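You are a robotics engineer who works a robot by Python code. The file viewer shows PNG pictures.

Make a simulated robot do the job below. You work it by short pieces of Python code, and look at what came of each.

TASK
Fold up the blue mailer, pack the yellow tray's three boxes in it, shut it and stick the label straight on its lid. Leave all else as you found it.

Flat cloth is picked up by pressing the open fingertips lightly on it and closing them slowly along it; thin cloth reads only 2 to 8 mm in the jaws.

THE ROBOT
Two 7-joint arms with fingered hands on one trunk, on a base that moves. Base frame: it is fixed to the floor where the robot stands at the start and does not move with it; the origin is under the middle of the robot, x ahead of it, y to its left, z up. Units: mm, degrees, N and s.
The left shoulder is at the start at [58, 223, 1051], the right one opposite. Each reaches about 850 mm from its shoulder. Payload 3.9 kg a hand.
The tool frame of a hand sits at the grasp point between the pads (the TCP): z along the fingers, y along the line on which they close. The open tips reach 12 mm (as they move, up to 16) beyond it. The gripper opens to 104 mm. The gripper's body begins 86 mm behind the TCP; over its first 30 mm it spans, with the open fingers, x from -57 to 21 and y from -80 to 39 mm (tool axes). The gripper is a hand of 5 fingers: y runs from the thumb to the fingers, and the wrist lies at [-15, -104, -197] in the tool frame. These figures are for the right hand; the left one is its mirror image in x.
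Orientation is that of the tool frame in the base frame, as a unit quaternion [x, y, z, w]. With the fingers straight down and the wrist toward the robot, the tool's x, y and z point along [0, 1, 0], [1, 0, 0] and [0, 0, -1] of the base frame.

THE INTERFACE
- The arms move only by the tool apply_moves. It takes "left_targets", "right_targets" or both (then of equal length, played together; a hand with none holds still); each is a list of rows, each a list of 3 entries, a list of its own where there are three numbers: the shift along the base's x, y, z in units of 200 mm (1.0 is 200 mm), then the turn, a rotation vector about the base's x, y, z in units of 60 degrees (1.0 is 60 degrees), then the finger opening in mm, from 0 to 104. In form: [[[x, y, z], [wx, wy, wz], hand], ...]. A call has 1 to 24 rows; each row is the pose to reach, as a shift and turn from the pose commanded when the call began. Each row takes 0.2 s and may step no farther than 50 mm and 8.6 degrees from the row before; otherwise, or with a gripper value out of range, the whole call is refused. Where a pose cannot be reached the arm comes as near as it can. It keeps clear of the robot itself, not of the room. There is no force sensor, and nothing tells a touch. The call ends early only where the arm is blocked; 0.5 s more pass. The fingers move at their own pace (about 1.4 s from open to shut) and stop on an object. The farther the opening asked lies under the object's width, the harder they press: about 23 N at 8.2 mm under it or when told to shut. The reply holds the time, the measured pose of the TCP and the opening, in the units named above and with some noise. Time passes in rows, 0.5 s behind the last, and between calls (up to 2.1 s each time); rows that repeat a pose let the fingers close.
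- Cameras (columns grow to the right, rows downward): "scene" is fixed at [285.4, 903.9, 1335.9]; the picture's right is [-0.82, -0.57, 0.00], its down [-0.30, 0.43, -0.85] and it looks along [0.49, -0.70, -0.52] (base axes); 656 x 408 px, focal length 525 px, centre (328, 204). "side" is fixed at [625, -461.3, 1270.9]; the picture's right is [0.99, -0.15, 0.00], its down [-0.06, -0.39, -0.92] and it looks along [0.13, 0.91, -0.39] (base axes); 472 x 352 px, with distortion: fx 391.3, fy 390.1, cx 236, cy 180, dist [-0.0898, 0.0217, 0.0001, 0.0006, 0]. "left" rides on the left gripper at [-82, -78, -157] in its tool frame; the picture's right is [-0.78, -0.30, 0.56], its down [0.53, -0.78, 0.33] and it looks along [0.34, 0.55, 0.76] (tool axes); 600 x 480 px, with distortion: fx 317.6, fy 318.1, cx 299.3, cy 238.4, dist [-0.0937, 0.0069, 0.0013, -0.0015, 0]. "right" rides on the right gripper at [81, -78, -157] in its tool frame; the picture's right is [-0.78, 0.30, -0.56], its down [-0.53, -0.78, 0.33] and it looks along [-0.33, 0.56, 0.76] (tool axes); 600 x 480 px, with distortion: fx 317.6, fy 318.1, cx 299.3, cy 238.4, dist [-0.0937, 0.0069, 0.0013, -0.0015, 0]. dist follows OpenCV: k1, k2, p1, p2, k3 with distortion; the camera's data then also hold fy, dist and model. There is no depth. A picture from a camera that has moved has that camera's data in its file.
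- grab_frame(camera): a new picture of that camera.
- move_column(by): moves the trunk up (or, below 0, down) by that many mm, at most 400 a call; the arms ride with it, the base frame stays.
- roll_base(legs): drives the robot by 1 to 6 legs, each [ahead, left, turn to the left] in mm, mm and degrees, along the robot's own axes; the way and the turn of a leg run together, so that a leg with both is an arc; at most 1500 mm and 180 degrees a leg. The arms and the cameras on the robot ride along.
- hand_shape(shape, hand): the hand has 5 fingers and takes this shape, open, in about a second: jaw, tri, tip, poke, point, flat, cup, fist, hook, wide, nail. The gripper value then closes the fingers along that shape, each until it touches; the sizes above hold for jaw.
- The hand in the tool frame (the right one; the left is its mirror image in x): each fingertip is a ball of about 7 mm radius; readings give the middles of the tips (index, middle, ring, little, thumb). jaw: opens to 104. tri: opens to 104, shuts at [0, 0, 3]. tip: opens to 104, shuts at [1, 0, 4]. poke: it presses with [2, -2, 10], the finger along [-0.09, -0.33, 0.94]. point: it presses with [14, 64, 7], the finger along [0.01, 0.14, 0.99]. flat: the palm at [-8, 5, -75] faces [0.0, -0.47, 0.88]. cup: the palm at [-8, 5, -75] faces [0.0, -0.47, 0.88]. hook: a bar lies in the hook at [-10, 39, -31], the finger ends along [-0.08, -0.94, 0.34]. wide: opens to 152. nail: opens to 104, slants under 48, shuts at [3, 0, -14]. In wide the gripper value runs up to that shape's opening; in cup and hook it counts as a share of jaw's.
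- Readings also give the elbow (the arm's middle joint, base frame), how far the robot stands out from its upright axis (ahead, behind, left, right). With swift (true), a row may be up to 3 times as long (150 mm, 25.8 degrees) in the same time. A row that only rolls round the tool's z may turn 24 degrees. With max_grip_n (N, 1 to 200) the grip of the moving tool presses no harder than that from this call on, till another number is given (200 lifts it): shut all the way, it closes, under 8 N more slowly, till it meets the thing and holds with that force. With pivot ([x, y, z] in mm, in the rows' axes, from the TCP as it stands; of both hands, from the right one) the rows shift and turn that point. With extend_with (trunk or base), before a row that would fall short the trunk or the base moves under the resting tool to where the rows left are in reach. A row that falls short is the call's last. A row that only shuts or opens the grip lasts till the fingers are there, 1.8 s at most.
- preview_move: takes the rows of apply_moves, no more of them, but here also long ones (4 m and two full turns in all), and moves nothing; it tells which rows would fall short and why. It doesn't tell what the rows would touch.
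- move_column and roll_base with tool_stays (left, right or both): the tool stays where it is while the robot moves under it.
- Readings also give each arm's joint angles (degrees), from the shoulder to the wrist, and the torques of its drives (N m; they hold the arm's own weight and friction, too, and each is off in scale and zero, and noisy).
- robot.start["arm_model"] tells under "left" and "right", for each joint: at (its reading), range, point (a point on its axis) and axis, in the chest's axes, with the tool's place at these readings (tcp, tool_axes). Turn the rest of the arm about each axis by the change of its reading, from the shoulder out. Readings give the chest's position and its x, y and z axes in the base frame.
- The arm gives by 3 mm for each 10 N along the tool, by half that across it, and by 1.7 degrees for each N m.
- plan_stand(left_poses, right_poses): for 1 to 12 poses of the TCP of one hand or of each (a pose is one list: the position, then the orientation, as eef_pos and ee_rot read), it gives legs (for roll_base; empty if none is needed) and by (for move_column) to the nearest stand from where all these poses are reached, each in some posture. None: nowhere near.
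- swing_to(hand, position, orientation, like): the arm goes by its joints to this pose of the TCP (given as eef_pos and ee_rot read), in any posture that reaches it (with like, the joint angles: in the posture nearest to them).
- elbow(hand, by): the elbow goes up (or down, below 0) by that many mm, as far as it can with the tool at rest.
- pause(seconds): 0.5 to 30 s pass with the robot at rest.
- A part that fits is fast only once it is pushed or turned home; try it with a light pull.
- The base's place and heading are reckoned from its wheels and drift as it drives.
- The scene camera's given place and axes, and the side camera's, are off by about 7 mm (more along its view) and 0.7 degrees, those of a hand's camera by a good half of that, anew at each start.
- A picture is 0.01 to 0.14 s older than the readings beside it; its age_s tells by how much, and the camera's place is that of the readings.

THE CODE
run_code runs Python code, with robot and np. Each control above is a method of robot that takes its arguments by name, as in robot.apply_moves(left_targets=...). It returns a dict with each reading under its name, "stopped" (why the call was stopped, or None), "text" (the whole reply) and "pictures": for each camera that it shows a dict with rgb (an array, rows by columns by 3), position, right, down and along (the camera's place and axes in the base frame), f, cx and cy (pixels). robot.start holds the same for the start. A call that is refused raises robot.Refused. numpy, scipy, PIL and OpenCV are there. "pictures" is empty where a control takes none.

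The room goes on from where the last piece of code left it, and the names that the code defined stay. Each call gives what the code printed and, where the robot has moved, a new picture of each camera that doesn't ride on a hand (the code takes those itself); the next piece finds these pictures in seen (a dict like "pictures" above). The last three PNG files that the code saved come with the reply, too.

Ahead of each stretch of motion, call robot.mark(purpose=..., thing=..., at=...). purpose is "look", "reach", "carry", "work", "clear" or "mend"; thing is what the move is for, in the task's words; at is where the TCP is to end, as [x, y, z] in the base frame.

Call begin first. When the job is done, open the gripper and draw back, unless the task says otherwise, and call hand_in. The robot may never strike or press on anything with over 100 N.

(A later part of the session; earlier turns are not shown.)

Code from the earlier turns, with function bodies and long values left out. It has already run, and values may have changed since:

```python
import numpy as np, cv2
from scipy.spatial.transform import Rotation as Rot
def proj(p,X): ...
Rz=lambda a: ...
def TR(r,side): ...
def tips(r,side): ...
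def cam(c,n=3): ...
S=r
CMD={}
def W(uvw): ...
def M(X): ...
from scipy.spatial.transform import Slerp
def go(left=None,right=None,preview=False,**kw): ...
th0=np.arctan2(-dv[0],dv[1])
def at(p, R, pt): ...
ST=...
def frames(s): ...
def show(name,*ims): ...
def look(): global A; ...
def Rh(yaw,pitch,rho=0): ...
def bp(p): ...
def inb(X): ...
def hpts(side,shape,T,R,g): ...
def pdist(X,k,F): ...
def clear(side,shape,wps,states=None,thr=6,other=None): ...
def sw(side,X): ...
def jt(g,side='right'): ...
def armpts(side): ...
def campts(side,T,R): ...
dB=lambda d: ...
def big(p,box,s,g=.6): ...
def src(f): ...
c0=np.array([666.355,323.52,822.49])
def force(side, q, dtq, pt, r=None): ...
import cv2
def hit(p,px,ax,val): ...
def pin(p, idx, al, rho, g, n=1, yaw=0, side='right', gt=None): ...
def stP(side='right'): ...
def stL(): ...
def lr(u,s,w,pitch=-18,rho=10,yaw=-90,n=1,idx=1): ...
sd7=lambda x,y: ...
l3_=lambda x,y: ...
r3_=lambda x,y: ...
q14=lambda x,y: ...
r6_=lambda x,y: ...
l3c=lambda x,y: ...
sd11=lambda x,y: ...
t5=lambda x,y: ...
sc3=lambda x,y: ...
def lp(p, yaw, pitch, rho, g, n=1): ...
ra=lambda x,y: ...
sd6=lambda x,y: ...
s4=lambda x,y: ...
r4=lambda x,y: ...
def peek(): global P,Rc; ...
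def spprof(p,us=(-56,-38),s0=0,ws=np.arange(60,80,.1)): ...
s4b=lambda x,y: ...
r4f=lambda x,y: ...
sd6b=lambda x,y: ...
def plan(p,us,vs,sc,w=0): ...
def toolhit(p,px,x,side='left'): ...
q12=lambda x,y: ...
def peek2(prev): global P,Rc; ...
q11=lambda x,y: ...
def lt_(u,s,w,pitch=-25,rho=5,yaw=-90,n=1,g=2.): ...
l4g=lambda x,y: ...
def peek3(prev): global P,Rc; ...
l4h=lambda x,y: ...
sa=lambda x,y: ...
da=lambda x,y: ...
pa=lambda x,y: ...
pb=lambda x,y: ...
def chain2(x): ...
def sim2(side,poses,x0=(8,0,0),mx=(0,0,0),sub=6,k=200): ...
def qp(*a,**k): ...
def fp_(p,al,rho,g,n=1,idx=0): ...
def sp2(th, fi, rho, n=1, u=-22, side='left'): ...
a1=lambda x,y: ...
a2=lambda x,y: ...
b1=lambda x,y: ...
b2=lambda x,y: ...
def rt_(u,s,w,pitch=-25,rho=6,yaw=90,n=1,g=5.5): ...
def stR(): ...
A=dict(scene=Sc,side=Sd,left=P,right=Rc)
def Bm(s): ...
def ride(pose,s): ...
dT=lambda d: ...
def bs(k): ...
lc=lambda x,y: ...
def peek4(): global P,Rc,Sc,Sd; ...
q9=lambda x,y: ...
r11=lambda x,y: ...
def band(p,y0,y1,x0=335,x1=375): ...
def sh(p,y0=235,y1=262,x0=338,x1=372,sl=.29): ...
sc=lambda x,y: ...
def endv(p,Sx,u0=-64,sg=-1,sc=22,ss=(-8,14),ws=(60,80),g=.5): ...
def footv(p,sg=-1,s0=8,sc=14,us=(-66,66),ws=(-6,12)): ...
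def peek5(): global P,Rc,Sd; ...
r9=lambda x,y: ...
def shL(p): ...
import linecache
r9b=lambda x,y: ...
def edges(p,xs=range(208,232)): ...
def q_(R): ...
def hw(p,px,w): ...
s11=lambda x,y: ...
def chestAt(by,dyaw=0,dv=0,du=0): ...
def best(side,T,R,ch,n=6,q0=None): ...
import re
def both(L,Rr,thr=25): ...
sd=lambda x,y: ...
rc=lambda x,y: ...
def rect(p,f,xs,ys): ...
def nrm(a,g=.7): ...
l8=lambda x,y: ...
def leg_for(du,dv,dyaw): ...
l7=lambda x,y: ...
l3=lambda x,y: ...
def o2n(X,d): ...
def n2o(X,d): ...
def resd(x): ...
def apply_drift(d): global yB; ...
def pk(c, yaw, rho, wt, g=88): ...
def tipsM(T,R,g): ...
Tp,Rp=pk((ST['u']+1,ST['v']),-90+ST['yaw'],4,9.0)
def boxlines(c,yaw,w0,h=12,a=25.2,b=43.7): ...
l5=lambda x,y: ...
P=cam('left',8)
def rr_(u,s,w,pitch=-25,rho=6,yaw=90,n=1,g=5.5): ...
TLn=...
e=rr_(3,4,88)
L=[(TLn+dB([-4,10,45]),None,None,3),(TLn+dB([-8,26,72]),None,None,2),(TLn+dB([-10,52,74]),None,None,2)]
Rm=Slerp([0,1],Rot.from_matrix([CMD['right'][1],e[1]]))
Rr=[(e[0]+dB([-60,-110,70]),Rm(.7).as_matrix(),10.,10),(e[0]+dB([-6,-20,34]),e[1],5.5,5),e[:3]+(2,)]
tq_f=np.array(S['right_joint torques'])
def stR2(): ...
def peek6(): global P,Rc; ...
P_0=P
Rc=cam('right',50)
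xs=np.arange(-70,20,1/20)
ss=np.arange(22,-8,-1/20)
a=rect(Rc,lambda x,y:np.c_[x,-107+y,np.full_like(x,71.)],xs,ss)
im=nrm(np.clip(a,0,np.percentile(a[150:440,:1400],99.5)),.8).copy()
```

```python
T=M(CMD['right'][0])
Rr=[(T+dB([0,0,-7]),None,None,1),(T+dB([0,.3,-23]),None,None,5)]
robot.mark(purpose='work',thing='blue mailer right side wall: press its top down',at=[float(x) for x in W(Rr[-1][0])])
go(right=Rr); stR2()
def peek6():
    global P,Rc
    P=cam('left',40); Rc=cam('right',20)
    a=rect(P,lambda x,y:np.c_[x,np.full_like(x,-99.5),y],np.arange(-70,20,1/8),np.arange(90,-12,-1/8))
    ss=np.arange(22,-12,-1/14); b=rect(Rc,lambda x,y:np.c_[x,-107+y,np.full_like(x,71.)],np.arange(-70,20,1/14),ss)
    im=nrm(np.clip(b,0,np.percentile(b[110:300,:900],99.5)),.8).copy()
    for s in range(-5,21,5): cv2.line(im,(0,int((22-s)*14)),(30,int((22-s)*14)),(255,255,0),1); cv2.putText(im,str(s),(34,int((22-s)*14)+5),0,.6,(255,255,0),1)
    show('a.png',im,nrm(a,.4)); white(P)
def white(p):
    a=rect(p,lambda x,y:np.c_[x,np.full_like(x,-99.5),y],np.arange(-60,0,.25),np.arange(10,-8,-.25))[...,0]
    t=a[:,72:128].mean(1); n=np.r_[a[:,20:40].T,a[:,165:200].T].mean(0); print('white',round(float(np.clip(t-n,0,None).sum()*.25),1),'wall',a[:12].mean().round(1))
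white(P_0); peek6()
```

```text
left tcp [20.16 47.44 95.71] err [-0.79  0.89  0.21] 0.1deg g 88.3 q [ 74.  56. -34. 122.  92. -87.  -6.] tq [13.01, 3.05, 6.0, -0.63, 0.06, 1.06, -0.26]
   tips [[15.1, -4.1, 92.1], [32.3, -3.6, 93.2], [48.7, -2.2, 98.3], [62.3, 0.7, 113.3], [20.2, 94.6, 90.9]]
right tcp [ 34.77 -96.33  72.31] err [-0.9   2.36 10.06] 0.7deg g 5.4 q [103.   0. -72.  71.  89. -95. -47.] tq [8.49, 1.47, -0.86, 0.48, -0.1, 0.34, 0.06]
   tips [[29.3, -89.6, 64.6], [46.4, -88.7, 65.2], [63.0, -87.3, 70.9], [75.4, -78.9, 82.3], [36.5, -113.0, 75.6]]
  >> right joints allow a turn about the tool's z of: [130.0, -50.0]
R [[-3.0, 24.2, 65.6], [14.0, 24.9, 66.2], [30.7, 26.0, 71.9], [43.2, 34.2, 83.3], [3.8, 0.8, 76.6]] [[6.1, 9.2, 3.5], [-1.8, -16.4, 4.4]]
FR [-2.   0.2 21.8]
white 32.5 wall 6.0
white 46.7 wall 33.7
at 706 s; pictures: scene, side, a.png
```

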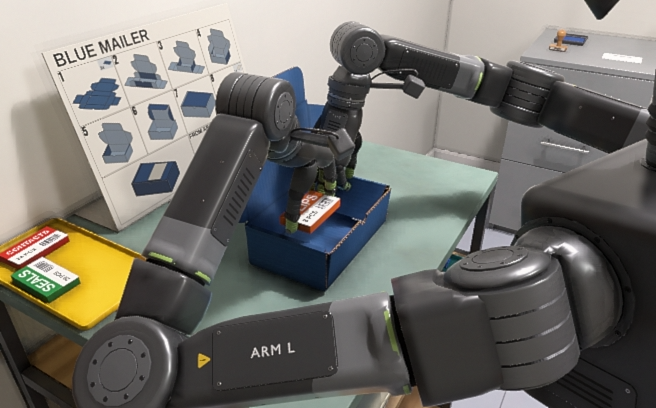

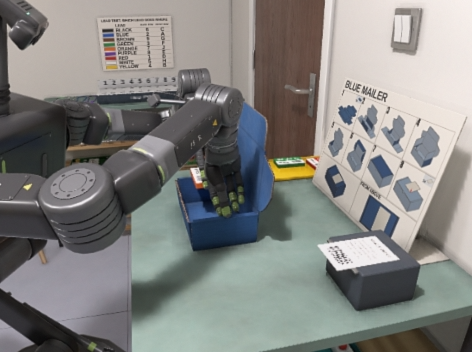

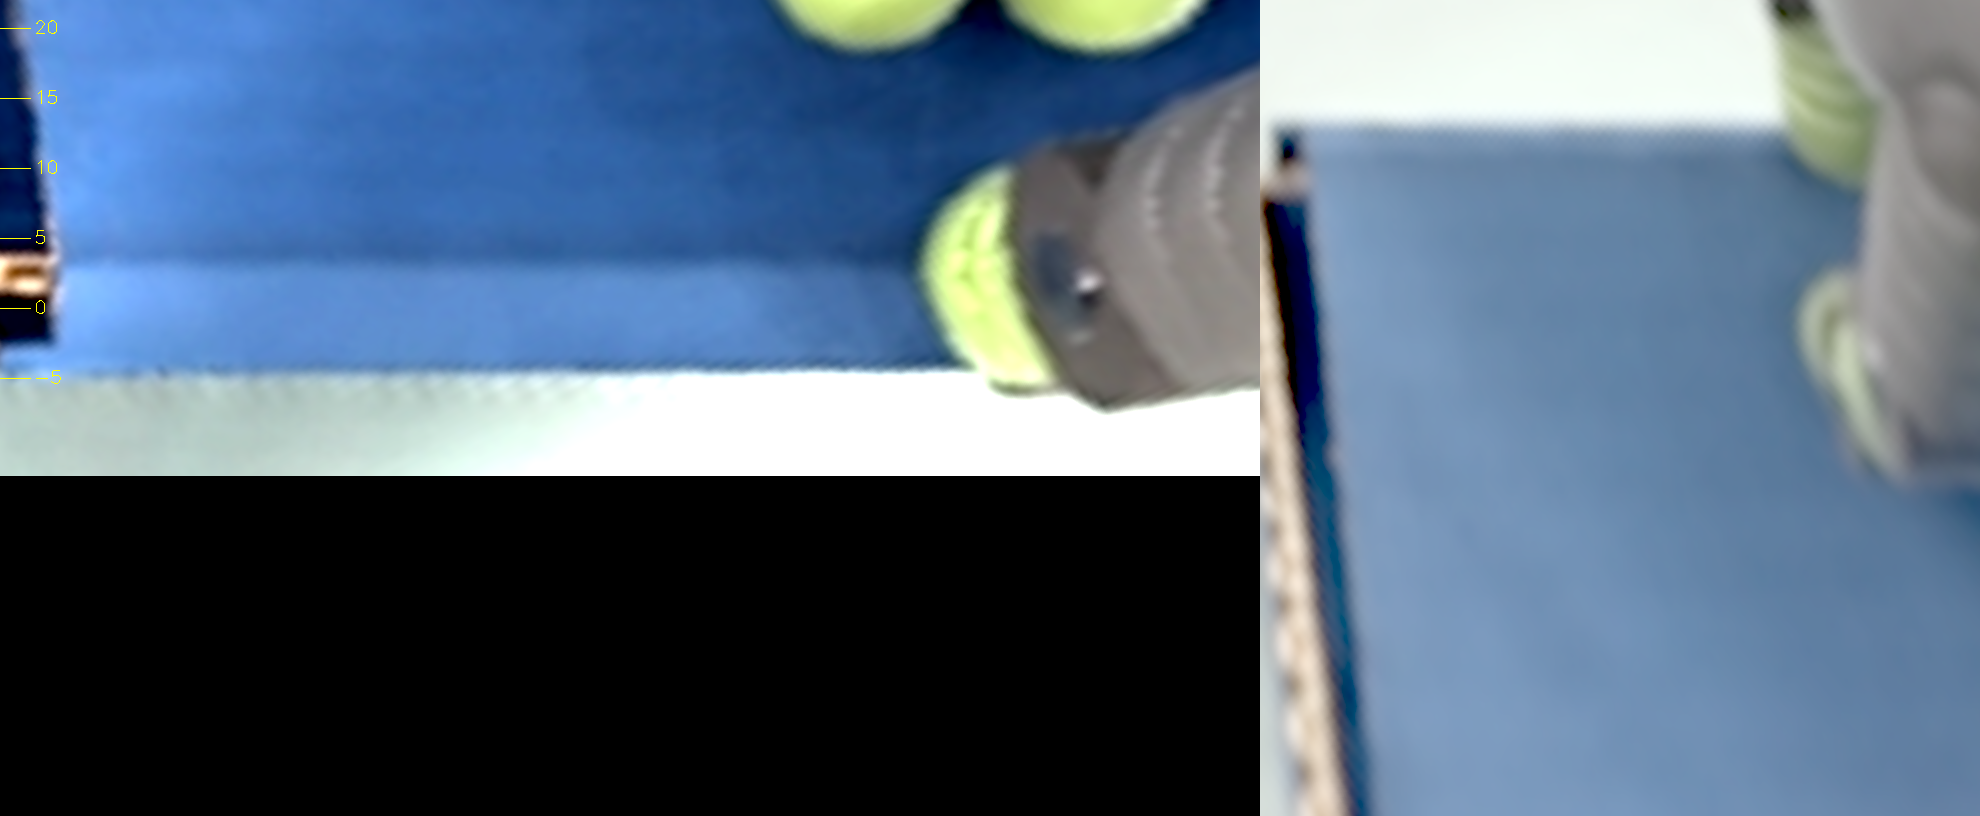

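```python
ST.update(inR=60,spR=78,outR=88); look()
show('l.png',big(A['left'],(230,90,420,300),5,g=.4),big(A['right'],(60,130,400,420),3,g=.45))
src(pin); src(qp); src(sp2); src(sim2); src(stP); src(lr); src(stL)
```

```text
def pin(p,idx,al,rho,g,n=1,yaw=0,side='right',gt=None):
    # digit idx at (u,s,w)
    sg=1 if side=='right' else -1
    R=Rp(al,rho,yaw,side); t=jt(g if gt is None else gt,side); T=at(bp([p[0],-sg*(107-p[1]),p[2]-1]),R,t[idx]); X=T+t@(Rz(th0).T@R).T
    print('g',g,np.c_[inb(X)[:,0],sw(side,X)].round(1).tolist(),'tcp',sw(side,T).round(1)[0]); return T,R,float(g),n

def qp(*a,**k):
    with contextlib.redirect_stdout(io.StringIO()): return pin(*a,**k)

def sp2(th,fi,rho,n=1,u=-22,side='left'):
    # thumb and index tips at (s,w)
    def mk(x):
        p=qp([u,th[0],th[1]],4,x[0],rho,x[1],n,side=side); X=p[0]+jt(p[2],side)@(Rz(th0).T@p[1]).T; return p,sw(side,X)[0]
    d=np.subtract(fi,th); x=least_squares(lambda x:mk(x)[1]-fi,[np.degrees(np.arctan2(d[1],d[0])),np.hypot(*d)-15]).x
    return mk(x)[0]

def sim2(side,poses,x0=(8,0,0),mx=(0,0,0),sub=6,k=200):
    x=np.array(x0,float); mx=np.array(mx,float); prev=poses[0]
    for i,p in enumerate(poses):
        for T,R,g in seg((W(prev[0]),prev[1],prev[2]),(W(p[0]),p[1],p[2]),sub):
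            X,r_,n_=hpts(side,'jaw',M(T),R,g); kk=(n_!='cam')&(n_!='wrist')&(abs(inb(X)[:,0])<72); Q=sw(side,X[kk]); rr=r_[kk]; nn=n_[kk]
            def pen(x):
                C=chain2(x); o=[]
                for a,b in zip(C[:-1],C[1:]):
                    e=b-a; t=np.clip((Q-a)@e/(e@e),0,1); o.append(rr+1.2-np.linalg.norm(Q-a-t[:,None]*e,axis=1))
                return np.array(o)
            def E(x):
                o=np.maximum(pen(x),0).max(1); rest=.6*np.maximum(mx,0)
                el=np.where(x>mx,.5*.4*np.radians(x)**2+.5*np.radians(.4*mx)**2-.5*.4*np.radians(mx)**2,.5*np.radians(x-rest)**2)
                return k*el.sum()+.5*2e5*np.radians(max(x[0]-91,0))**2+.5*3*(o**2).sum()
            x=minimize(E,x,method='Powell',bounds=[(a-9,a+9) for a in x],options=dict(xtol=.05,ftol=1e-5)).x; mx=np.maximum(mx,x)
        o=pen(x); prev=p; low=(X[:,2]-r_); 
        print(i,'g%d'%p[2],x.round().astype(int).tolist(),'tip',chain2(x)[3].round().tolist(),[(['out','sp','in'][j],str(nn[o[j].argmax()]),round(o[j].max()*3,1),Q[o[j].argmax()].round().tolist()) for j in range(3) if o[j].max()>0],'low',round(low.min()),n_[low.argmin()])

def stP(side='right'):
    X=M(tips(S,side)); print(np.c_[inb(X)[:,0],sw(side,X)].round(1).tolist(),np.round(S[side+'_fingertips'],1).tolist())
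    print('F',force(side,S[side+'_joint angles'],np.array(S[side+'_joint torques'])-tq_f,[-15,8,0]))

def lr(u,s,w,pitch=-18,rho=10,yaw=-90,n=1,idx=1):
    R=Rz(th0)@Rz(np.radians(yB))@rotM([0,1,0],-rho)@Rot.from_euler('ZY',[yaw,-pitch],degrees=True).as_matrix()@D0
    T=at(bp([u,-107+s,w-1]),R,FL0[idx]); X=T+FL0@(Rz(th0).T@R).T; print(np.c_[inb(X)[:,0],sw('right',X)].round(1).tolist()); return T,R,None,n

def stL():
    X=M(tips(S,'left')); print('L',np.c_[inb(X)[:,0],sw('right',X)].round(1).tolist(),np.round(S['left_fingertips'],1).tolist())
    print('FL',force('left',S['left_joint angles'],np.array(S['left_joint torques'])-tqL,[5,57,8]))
at 706 s; pictures: a.png, b.png, l.png
```

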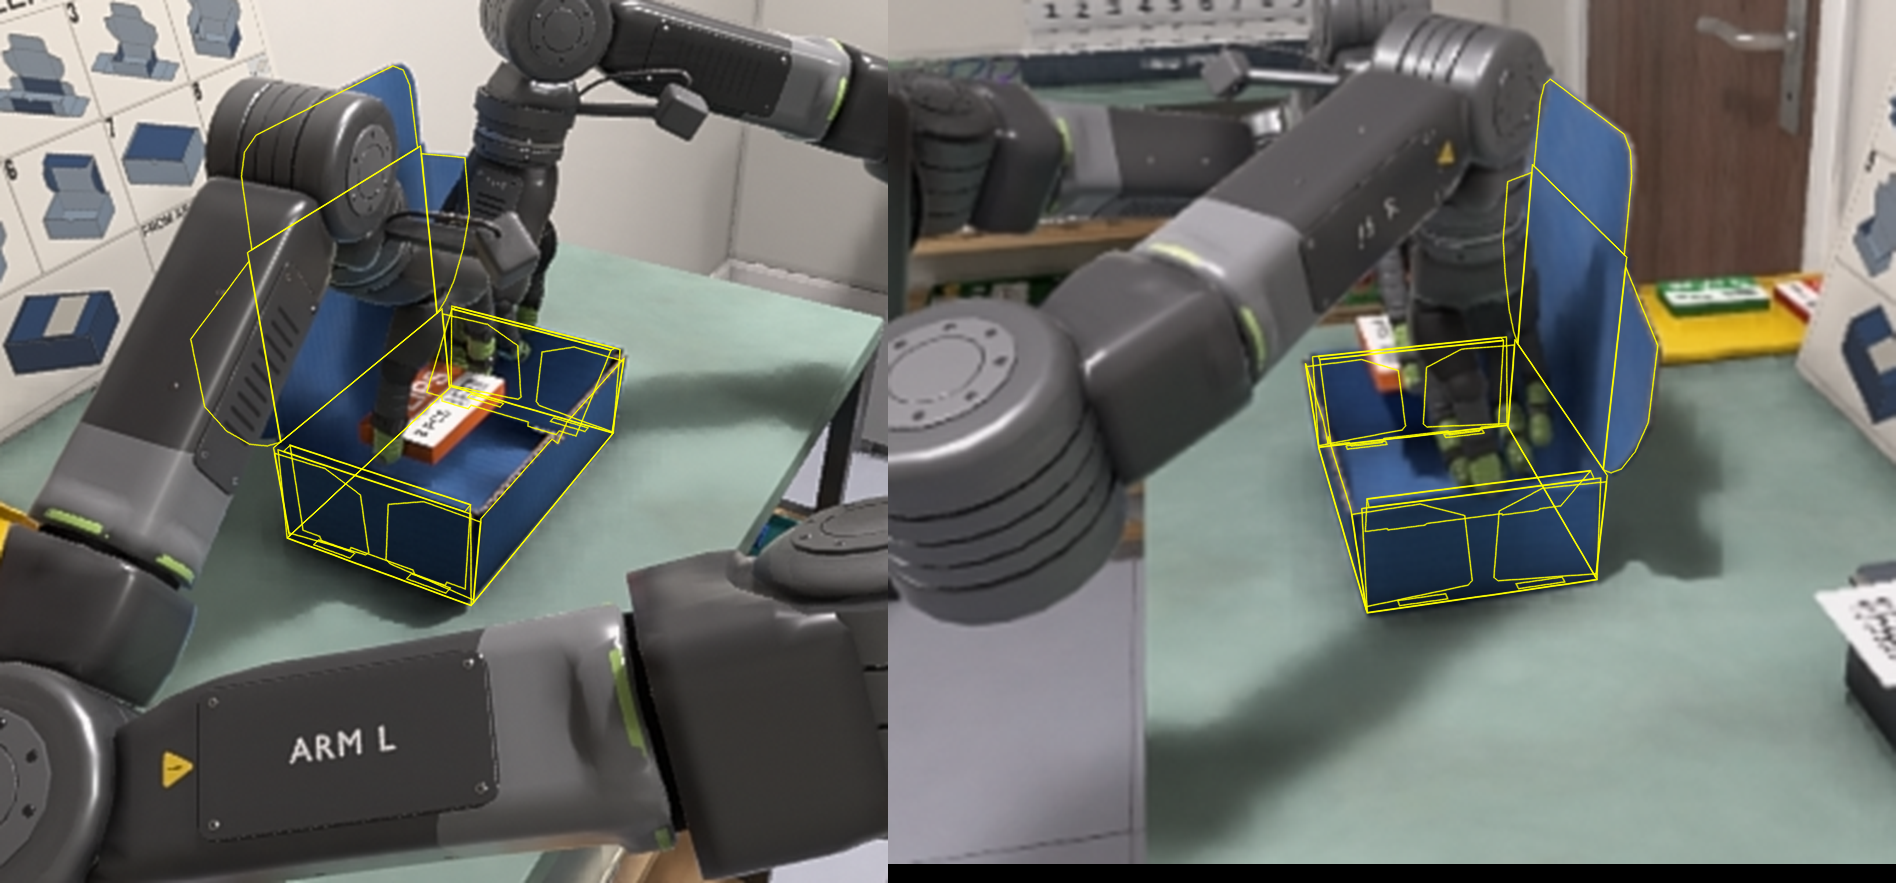

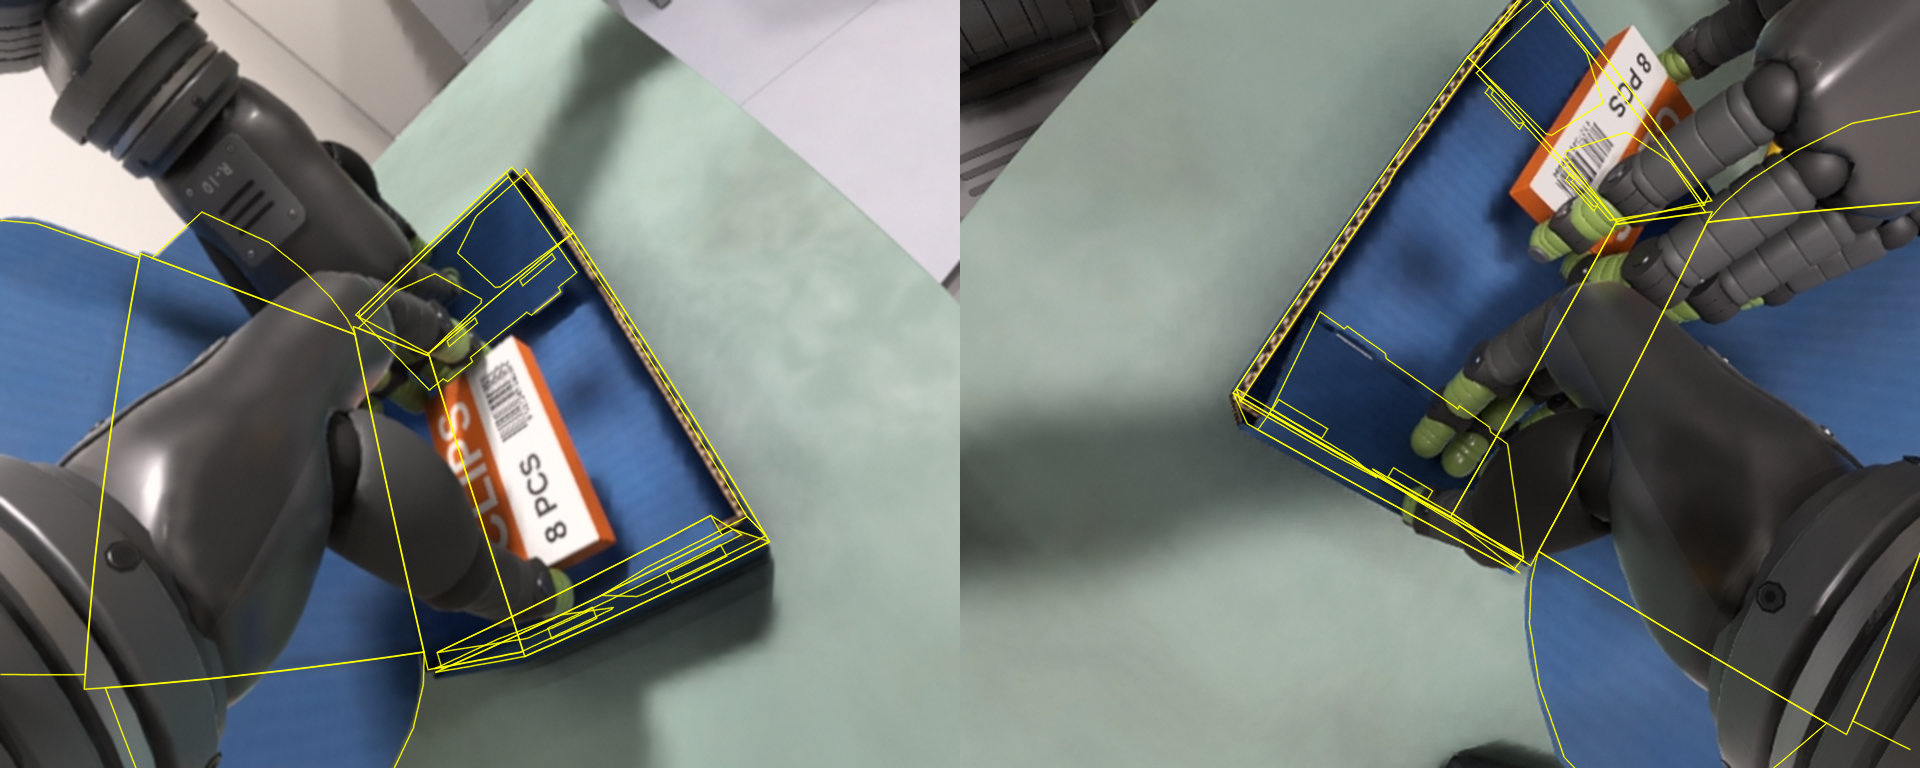

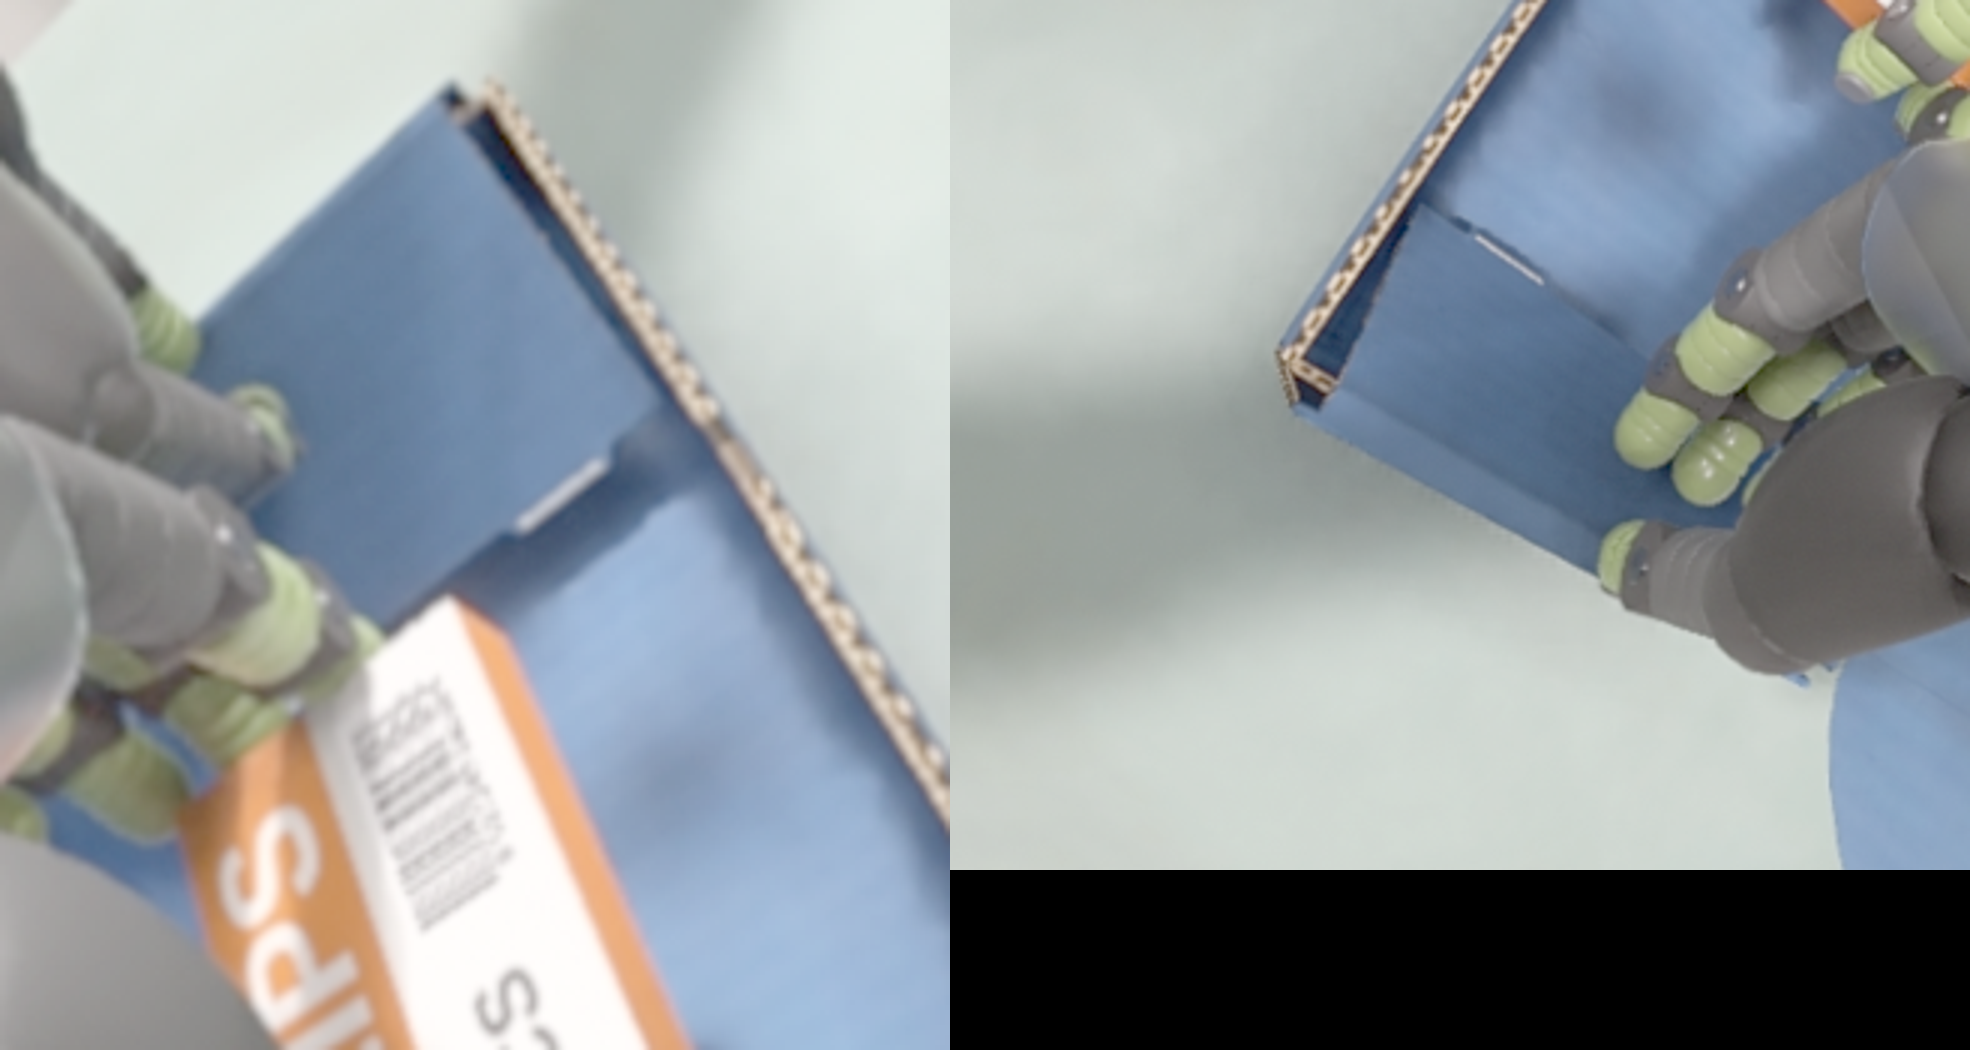

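```python
ST.update(inR=66,spR=72,outR=87.5)
XR,rR=armpts('right'); cR_,crr=campts('right',M(TR(S,'right')[0]),TR(S,'right')[1]); XR=np.vstack([XR,cR_]); rR=np.r_[rR,crr]
from scipy.spatial import cKDTree
F0=frames(dict(ST,inR=108))
def score(x,idx,sws=((15.5,None),(42,None))):
    yaw,pit,rho,u,w,g=x; g=float(np.clip(g,0,100)); R=Rh(yaw,pit,rho); t=jt(g,'left'); out=[]
    for s,dw in ((15.,0),(38.,12)):
        T=at(bp([u,-107+s,w+dw-1]),R,t[idx]); X,r_,n_=hpts('left','jaw',T,R,g)
        d={k:(pdist(X,k,F0)-r_).min() for k in ('front','back','lid','tuck','outL','spL','base','dustL')}
        d['hand']=(np.linalg.norm(X[:,None]-XR,axis=2)-rR-r_[:,None]).min()
        if s==15.:
            far=np.linalg.norm(X-bp([u,-107+s,w-1]),axis=1)>24; d['inR']=(pdist(X[far],'inR',F0)-r_[far]).min()+6
        out.append(d)
    return out
def cost(x,idx):
    o=score(x,idx); v=np.array([min(a,25) for d in o for a in d.values()]); return -v.min()-.02*v.mean()+max(0,x[4]-32)*.6
from scipy.optimize import minimize
res_=[]
for idx in (0,4):
    for x0 in ([0,0,-45,-15,25,0],[20,-10,-45,-25,25,0],[-20,-20,-45,-25,25,0],[40,10,-30,-30,25,10],[0,-15,-50,-30,25,30]):
        m=minimize(cost,x0,args=(idx,),method='Nelder-Mead',options=dict(maxfev=250,initial_simplex=np.array(x0)+np.vstack([np.zeros(6),np.eye(6)*[15,12,10,8,5,15]])))
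        o=score(m.x,idx); res_.append((m.fun,idx,m.x)); print(idx,m.x.round(),round(-m.fun,1),{k:round(min(d.get(k,99) for d in o)) for k in o[0]})
```

```text
0 [ 22. -14. -51. -11.  31.  22.] -4.6 {'front': -5, 'back': 47, 'lid': 54, 'tuck': 123, 'outL': 52, 'spL': 45, 'base': -4, 'dustL': 109, 'hand': -2, 'inR': 4}
0 [ 51. -48. -34. -33.  32.   2.] 3.9 {'front': 4, 'back': 65, 'lid': 65, 'tuck': 83, 'outL': 58, 'spL': 50, 'base': 4, 'dustL': 110, 'hand': 4, 'inR': 14}
0 [ -9. -19. -56. -18.  23.  10.] -7.5 {'front': 23, 'back': 28, 'lid': 30, 'tuck': 79, 'outL': 6, 'spL': 2, 'base': -8, 'dustL': 55, 'hand': -6, 'inR': 16}
0 [ 40.  24. -31. -30.  26.   9.] -8.3 {'front': -9, 'back': 92, 'lid': 100, 'tuck': 164, 'outL': 116, 'spL': 109, 'base': 4, 'dustL': 160, 'hand': -3, 'inR': 3}
0 [  1. -16. -51. -23.  25.  33.] -6.2 {'front': -6, 'back': 47, 'lid': 56, 'tuck': 122, 'outL': 29, 'spL': 25, 'base': -6, 'dustL': 94, 'hand': -6, 'inR': 22}
4 [ 16.  10. -47. -13.  24.  -5.] -6.8 {'front': -7, 'back': 43, 'lid': 47, 'tuck': 123, 'outL': 67, 'spL': 59, 'base': -3, 'dustL': 112, 'hand': -7, 'inR': 16}
4 [ 55. -29. -37. -23.  32.   2.] 1.7 {'front': 2, 'back': 56, 'lid': 59, 'tuck': 114, 'outL': 69, 'spL': 61, 'base': 1, 'dustL': 111, 'hand': 2, 'inR': 17}
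4 [-26. -10. -57. -17.  26.  14.] -6.9 {'front': 46, 'back': -5, 'lid': 0, 'tuck': 37, 'outL': 6, 'spL': 2, 'base': -7, 'dustL': 6, 'hand': -7, 'inR': -3}
4 [ 39.  12. -35. -27.  27.  13.] -6.4 {'front': -7, 'back': 67, 'lid': 70, 'tuck': 134, 'outL': 89, 'spL': 82, 'base': 11, 'dustL': 124, 'hand': -7, 'inR': 8}
4 [ 12.  -3. -55. -22.  22.  42.] -6.4 {'front': -7, 'back': 5, 'lid': 18, 'tuck': 113, 'outL': 24, 'spL': 20, 'base': -7, 'dustL': 82, 'hand': -3, 'inR': 10}
at 706 s; pictures: none, as the robot has not moved
```

```python
def tabpos(Rc,show_=True):
    # white line of the front tab in the right camera -> angle of the hanging inner wall
    best_=None
    a=Rc['rgb'][...,0].astype(np.float32)
    us=np.arange(-42,-28,1.); sc=[]; angs=np.arange(5,55,.25)
    for an in angs:
        Xb=np.c_[us,np.full_like(us,-107+5.5+68*np.sin(np.radians(an))),np.full_like(us,69-68*np.cos(np.radians(an)))]
        B=frames(ST)['base']; px=proj(Rc,(Xb@B[:3,:3].T+B[:3,3])@Rz(th0).T+c0)
        sc.append(cv2.remap(a,px[:,:1].astype(np.float32),px[:,1:].astype(np.float32),cv2.INTER_LINEAR).mean())
    sc=np.array(sc); d=sc-np.convolve(sc,np.ones(25)/25,'same'); d[:12]=0; d[-12:]=0; return angs[d.argmax()],round(d.max(),1)
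print('before',tabpos(Rc))
T=M(CMD['right'][0])
robot.mark(purpose='mend',thing='blue mailer right side wall: crease its top fold over the ears',at=[float(x) for x in W(T+dB([0,5,-5]))])
go(right=[(T+dB([0,4.5,0]),None,None,2),(T+dB([.5,5,-5]),None,None,2)]); stR2(); peek6(); print(tabpos(Rc))
```

```text
before (np.float64(37.5), np.float64(59.2))
left tcp [19.8  47.97 96.31] err [-1.15  1.42  0.81] 0.2deg g 88.3 q [ 74.  56. -34. 122.  92. -87.  -6.] tq [12.63, 3.83, 6.54, -0.15, 0.15, 1.18, -0.19]
   tips [[14.6, -3.5, 92.7], [31.9, -3.0, 93.8], [48.2, -1.7, 99.0], [61.8, 1.1, 114.0], [19.9, 95.1, 91.5]]
right tcp [ 35.6  -91.28  70.21] err [-0.49  2.4  12.96] 1.1deg g 4.9 q [104.  -0. -73.  71.  90. -94. -47.] tq [3.65, 0.24, -2.21, 1.49, 0.65, 0.65, 0.26]
   tips [[30.2, -84.6, 62.4], [47.3, -83.7, 63.1], [63.9, -82.4, 68.9], [76.3, -74.0, 80.3], [36.2, -106.7, 73.6]]
  >> right joints allow a turn about the tool's z of: [130.0, -50.0]
R [[-2.0, 29.2, 63.4], [15.0, 29.8, 64.1], [31.6, 31.0, 69.9], [44.2, 39.2, 81.3], [3.6, 7.1, 74.6]] [[6.1, 9.2, 3.5], [-0.7, -15.3, 3.8]]
FR [-0.8 -2.7 30.6]
white 19.7 wall 20.1
(np.float64(29.0), np.float64(15.9))
at 708 s; pictures: scene, side, a.png
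```

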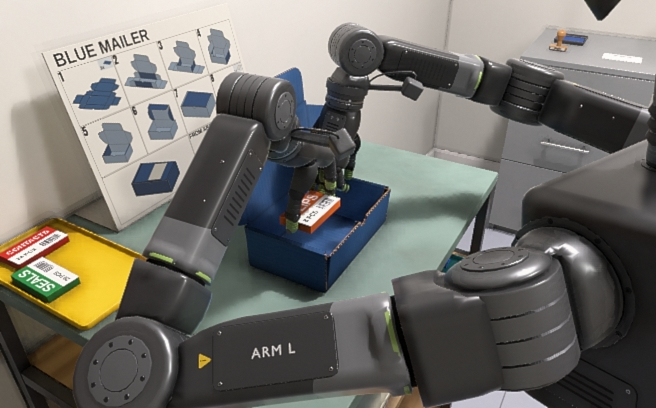

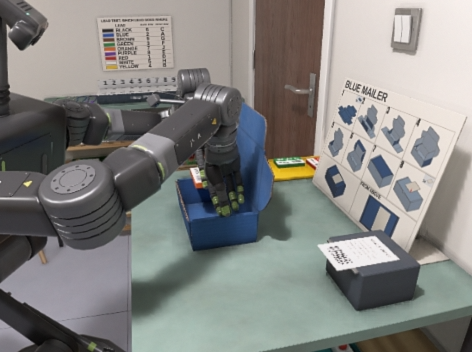

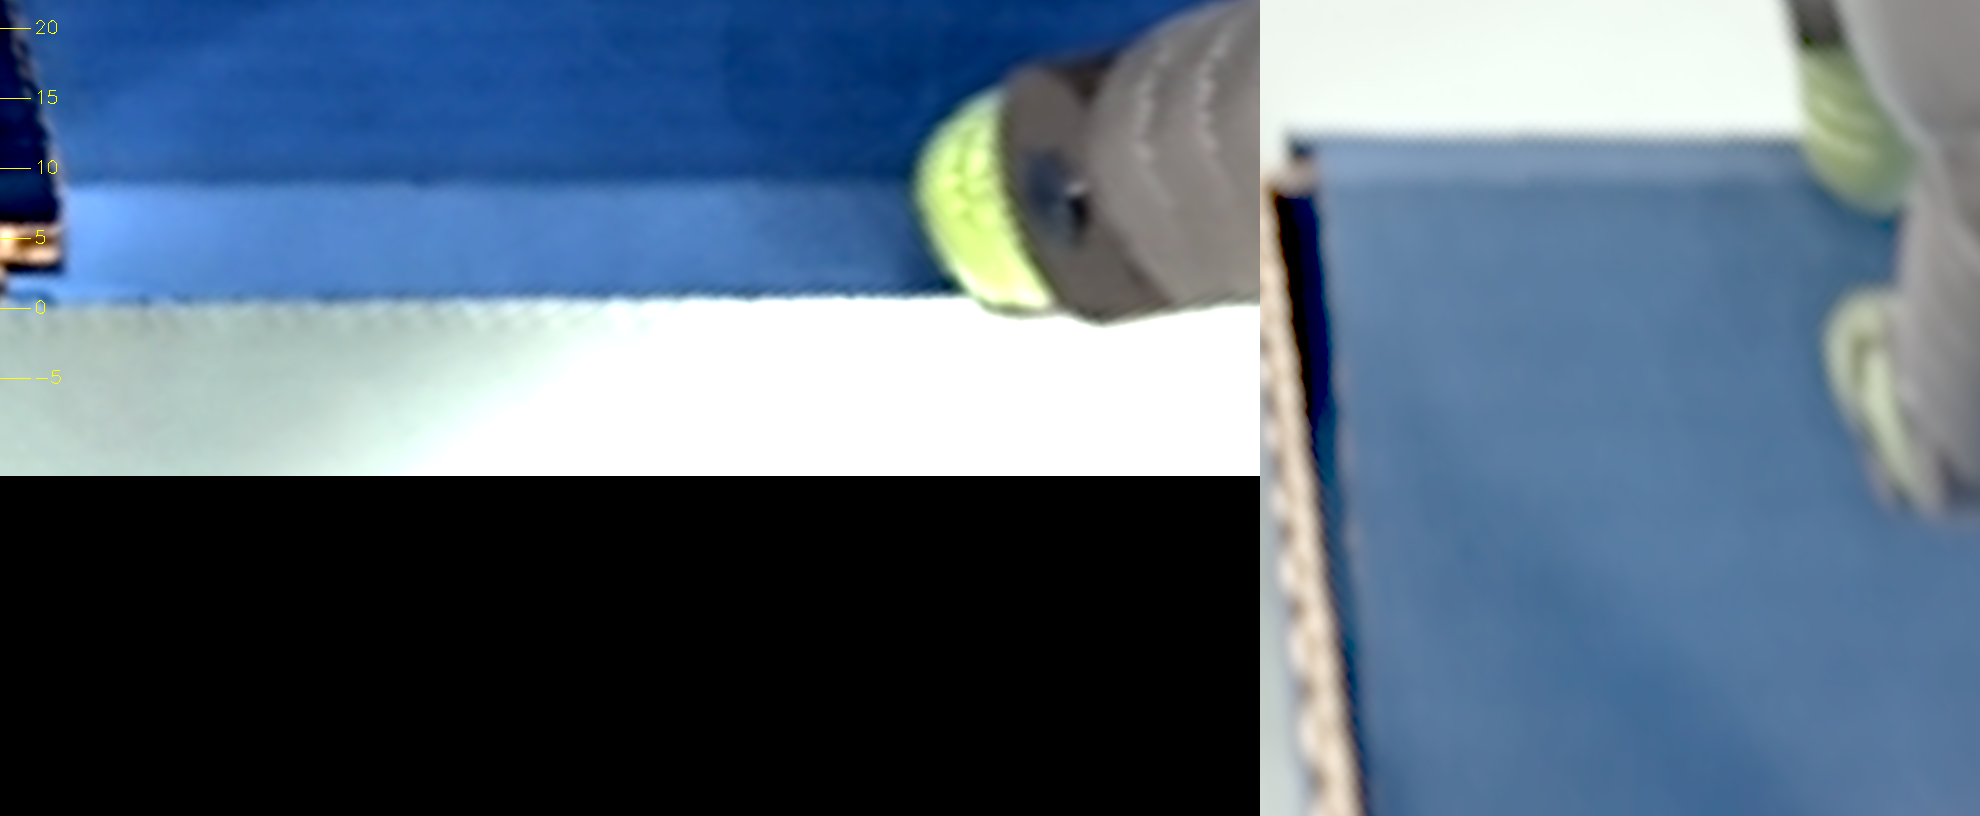

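```python
T=M(CMD['right'][0])
go(right=[(T+dB([.5,-.3,-5.5]),None,None,3)]); stR2(); peek6(); print(tabpos(Rc))
show('b.png',big(P,(230,90,420,300),5,g=.4),big(Rc,(130,150,400,400),4,g=.4))
```

```text
left tcp [19.1  46.82 95.61] err [-1.85  0.28  0.11] 0.4deg g 88.3 q [ 74.  56. -34. 122.  92. -87.  -6.] tq [12.88, 4.03, 6.09, -0.16, 0.16, 0.99, -0.15]
   tips [[13.9, -4.7, 92.1], [31.2, -4.2, 93.3], [47.5, -2.8, 98.5], [61.0, 0.0, 113.5], [19.2, 94.0, 90.7]]
right tcp [ 35.87 -91.61  70.01] err [-0.73  2.37 18.26] 1.7deg g 4.8 q [104.  -0. -73.  71.  89. -94. -47.] tq [-1.49, -0.58, -4.95, 1.08, 1.02, 0.97, 0.3]
   tips [[30.6, -85.0, 62.1], [47.6, -84.1, 62.9], [64.2, -82.7, 68.8], [76.5, -74.3, 80.2], [36.2, -107.1, 72.5]]
  >> right joints allow a turn about the tool's z of: [130.0, -50.0]
R [[-1.7, 28.8, 63.1], [15.3, 29.4, 63.9], [31.9, 30.6, 69.8], [44.4, 38.9, 81.2], [3.6, 6.6, 73.5]] [[6.1, 9.2, 3.5], [-0.4, -15.0, 4.7]]
FR [-1.6 -4.2 41.6]
white 5.7 wall 19.1
(np.float64(27.0), np.float64(13.3))
at 709 s; pictures: scene, side, a.png
```

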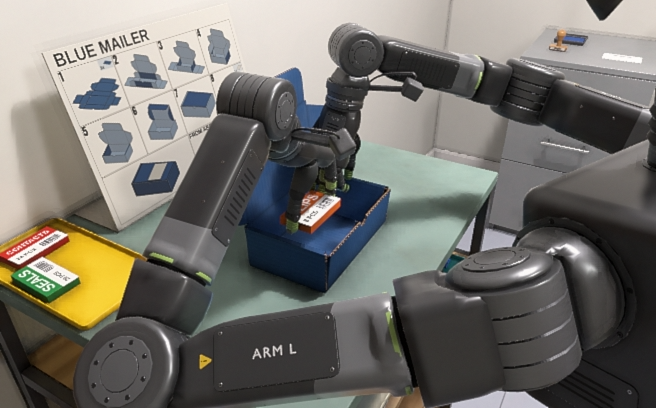

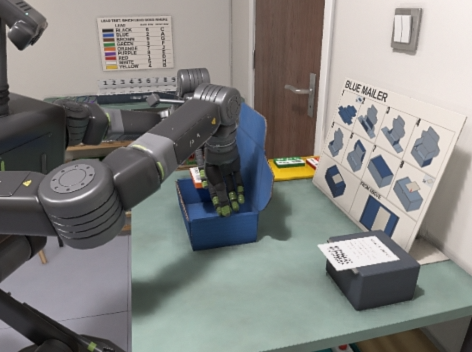

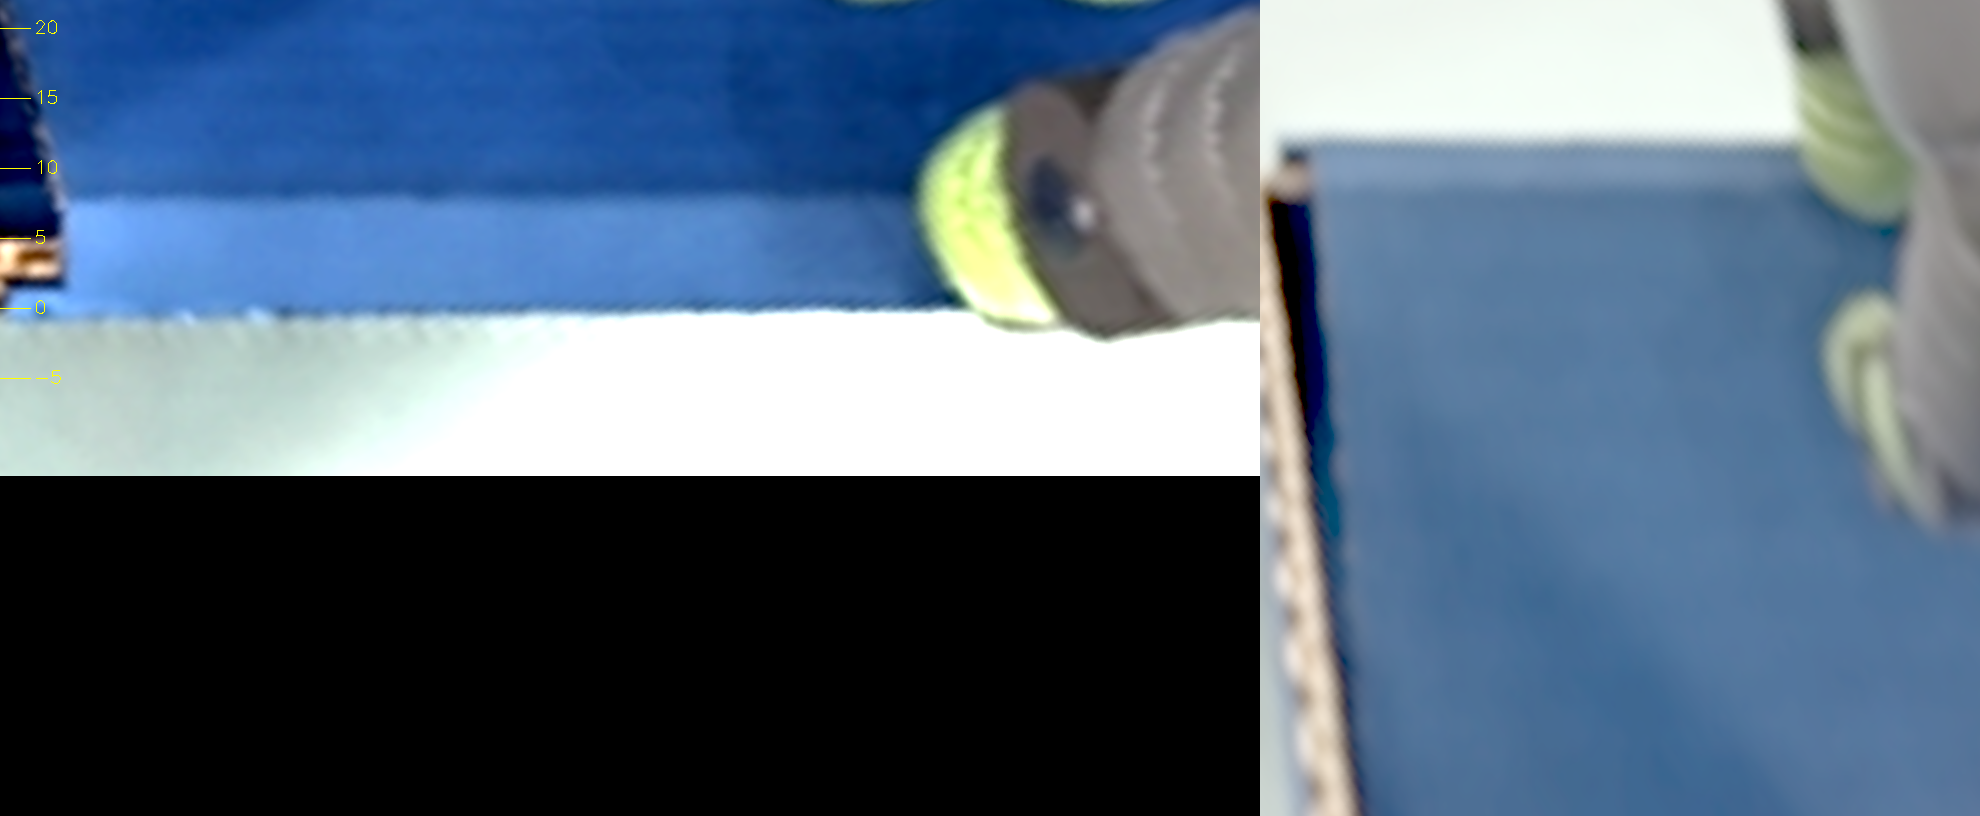

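```python
ST.update(inR=69,spR=84,outR=90.5)
R4w=[sp2(th,fi,rho,n,u,side='right') for th,fi,rho,u,n in [((3,78.5),(28,66),-6,2,2),((-6,77),(32,62),-10,-3,2),((-9,66),(33,54),-16,-9,2),((-9,50),(29,44),-23,-15,2),((-9,36),(22,35),-29,-19,2),((-8.5,25),(16.5,24),-32,-20,3)]]
for p in R4w:
    X=p[0]+jt(p[2],'right')@(Rz(th0).T@p[1]).T; print(round(p[2],1),np.c_[inb(X)[:,0],sw('right',X)].round().tolist())
sim2('right',R4w,x0=(90,80,69),mx=(92,88,115))
XL,rL=armpts('left'); clear('right','jaw',R4w,None,thr=9,other=(XL,rL)); go(right=R4w,preview=True)
```

```text
Traceback (most recent call last):
  File "code513", line 5, in <lambda>
    d=np.subtract(fi,th); x=least_squares(lambda x:mk(x)[1]-fi,[np.degrees(np.arctan2(d[1],d[0])),np.hypot(*d)-15]).x
                                                   ~~^^^
  File "code513", line 4, in mk
    p=qp([u,th[0],th[1]],4,x[0],rho,x[1],n,side=side); X=p[0]+jt(p[2],side)@(Rz(th0).T@p[1]).T; return p,sw(side,X)[0]
  File "code512", line 22, in qp
    with contextlib.redirect_stdout(io.StringIO()): return pin(*a,**k)
                                                           ~~~^^^^^^^^
  File "code397", line 9, in pin
    R=Rp(al,rho,yaw,side); t=jt(g if gt is None else gt,side); T=at(bp([p[0],-sg*(107-p[1]),p[2]-1]),R,t[idx]); X=T+t@(Rz(th0).T@R).T
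TypeError: 'numpy.ndarray' object is not callable
at 709 s; pictures: none, as the robot has not moved
```

```python
import ast
ks=sorted([k for k in linecache.cache if re.fullmatch(r'code\d+',k)],key=lambda k:int(k[4:]))
defs={}
for k in ks:
    t=''.join(linecache.cache[k][2])
    try: tr=ast.parse(t)
    except Exception: continue
    for n in tr.body:
        if isinstance(n,ast.FunctionDef): defs.setdefault(n.name,[]).append((k,ast.get_source_segment(t,n)))
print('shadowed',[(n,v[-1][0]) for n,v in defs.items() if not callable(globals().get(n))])
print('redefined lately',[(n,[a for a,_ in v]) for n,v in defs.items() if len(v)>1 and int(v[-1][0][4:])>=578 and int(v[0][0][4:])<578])
Rpl=Rp; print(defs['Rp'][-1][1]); exec(defs['Rp'][-1][1])
R4w=[sp2(th,fi,rho,n,u,side='right') for th,fi,rho,u,n in [((3,78.5),(28,66),-6,2,2),((-6,77),(32,62),-10,-3,2),((-9,66),(33,54),-16,-9,2),((-9,50),(29,44),-23,-15,2),((-9,36),(22,35),-29,-19,2),((-8.5,25),(16.5,24),-32,-20,3)]]
for p in R4w:
    X=p[0]+jt(p[2],'right')@(Rz(th0).T@p[1]).T; print(round(p[2],1),np.c_[inb(X)[:,0],sw('right',X)].round().tolist())
sim2('right',R4w,x0=(90,80,69),mx=(92,88,115))
XL,rL=armpts('left'); clear('right','jaw',R4w,None,thr=9,other=(XL,rL)); go(right=R4w,preview=True)
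```

```text
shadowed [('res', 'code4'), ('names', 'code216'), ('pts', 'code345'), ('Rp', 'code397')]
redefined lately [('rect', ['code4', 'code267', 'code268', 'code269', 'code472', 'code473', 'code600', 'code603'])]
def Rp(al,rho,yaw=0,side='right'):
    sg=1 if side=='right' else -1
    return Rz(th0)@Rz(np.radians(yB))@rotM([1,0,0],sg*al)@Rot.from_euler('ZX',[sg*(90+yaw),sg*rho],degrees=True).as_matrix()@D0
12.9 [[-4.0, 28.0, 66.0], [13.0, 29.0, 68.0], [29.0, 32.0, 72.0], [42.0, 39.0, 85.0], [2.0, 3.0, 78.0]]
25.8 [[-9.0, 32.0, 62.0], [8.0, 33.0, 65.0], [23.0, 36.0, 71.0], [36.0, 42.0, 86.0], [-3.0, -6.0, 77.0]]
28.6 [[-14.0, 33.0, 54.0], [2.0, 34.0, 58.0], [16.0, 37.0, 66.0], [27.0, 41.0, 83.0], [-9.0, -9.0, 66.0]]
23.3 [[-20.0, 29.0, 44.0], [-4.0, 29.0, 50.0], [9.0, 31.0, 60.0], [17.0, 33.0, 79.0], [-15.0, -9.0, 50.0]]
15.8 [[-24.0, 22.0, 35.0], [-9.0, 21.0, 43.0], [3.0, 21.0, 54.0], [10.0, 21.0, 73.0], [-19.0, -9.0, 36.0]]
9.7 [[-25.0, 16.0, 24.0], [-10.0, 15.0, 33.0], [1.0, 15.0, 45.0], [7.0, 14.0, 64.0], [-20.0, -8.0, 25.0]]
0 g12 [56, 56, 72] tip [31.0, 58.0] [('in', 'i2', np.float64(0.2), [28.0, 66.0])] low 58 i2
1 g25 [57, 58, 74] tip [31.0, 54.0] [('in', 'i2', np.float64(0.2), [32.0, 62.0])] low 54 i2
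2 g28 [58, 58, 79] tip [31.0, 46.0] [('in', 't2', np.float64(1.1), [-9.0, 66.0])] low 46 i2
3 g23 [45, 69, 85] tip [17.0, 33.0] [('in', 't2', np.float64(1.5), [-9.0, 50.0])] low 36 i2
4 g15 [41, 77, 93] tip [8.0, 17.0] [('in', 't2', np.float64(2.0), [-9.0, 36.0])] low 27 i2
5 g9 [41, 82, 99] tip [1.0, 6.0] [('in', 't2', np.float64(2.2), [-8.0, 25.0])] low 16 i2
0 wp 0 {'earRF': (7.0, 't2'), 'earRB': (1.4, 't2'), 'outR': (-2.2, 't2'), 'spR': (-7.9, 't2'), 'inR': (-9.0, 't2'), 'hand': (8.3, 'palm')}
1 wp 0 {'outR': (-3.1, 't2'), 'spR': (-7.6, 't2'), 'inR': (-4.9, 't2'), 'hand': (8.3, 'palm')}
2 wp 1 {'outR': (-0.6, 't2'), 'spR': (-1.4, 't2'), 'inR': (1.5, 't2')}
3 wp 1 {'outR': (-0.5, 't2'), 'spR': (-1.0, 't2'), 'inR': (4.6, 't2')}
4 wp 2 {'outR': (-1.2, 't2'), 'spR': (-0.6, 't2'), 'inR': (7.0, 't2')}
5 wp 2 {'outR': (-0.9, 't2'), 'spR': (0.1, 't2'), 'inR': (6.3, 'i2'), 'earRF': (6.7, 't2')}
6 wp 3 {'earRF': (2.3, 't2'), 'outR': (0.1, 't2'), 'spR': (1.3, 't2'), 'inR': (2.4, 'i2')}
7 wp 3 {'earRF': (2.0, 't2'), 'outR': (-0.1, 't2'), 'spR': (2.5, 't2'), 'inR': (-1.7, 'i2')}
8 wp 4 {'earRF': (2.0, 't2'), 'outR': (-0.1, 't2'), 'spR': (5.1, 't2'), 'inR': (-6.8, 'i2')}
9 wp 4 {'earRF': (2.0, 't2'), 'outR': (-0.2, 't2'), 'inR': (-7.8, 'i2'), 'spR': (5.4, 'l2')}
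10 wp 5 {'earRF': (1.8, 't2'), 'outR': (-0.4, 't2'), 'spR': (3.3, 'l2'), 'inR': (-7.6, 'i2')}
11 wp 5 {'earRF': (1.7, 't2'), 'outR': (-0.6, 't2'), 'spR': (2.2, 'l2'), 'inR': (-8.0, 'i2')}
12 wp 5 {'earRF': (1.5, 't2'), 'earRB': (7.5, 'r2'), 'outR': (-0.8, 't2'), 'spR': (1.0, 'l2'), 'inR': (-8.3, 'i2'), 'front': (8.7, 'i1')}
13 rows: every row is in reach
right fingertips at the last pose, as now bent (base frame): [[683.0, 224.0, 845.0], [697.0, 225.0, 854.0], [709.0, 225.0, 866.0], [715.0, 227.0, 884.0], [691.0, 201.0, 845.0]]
at 709 s; pictures: scene, side
```

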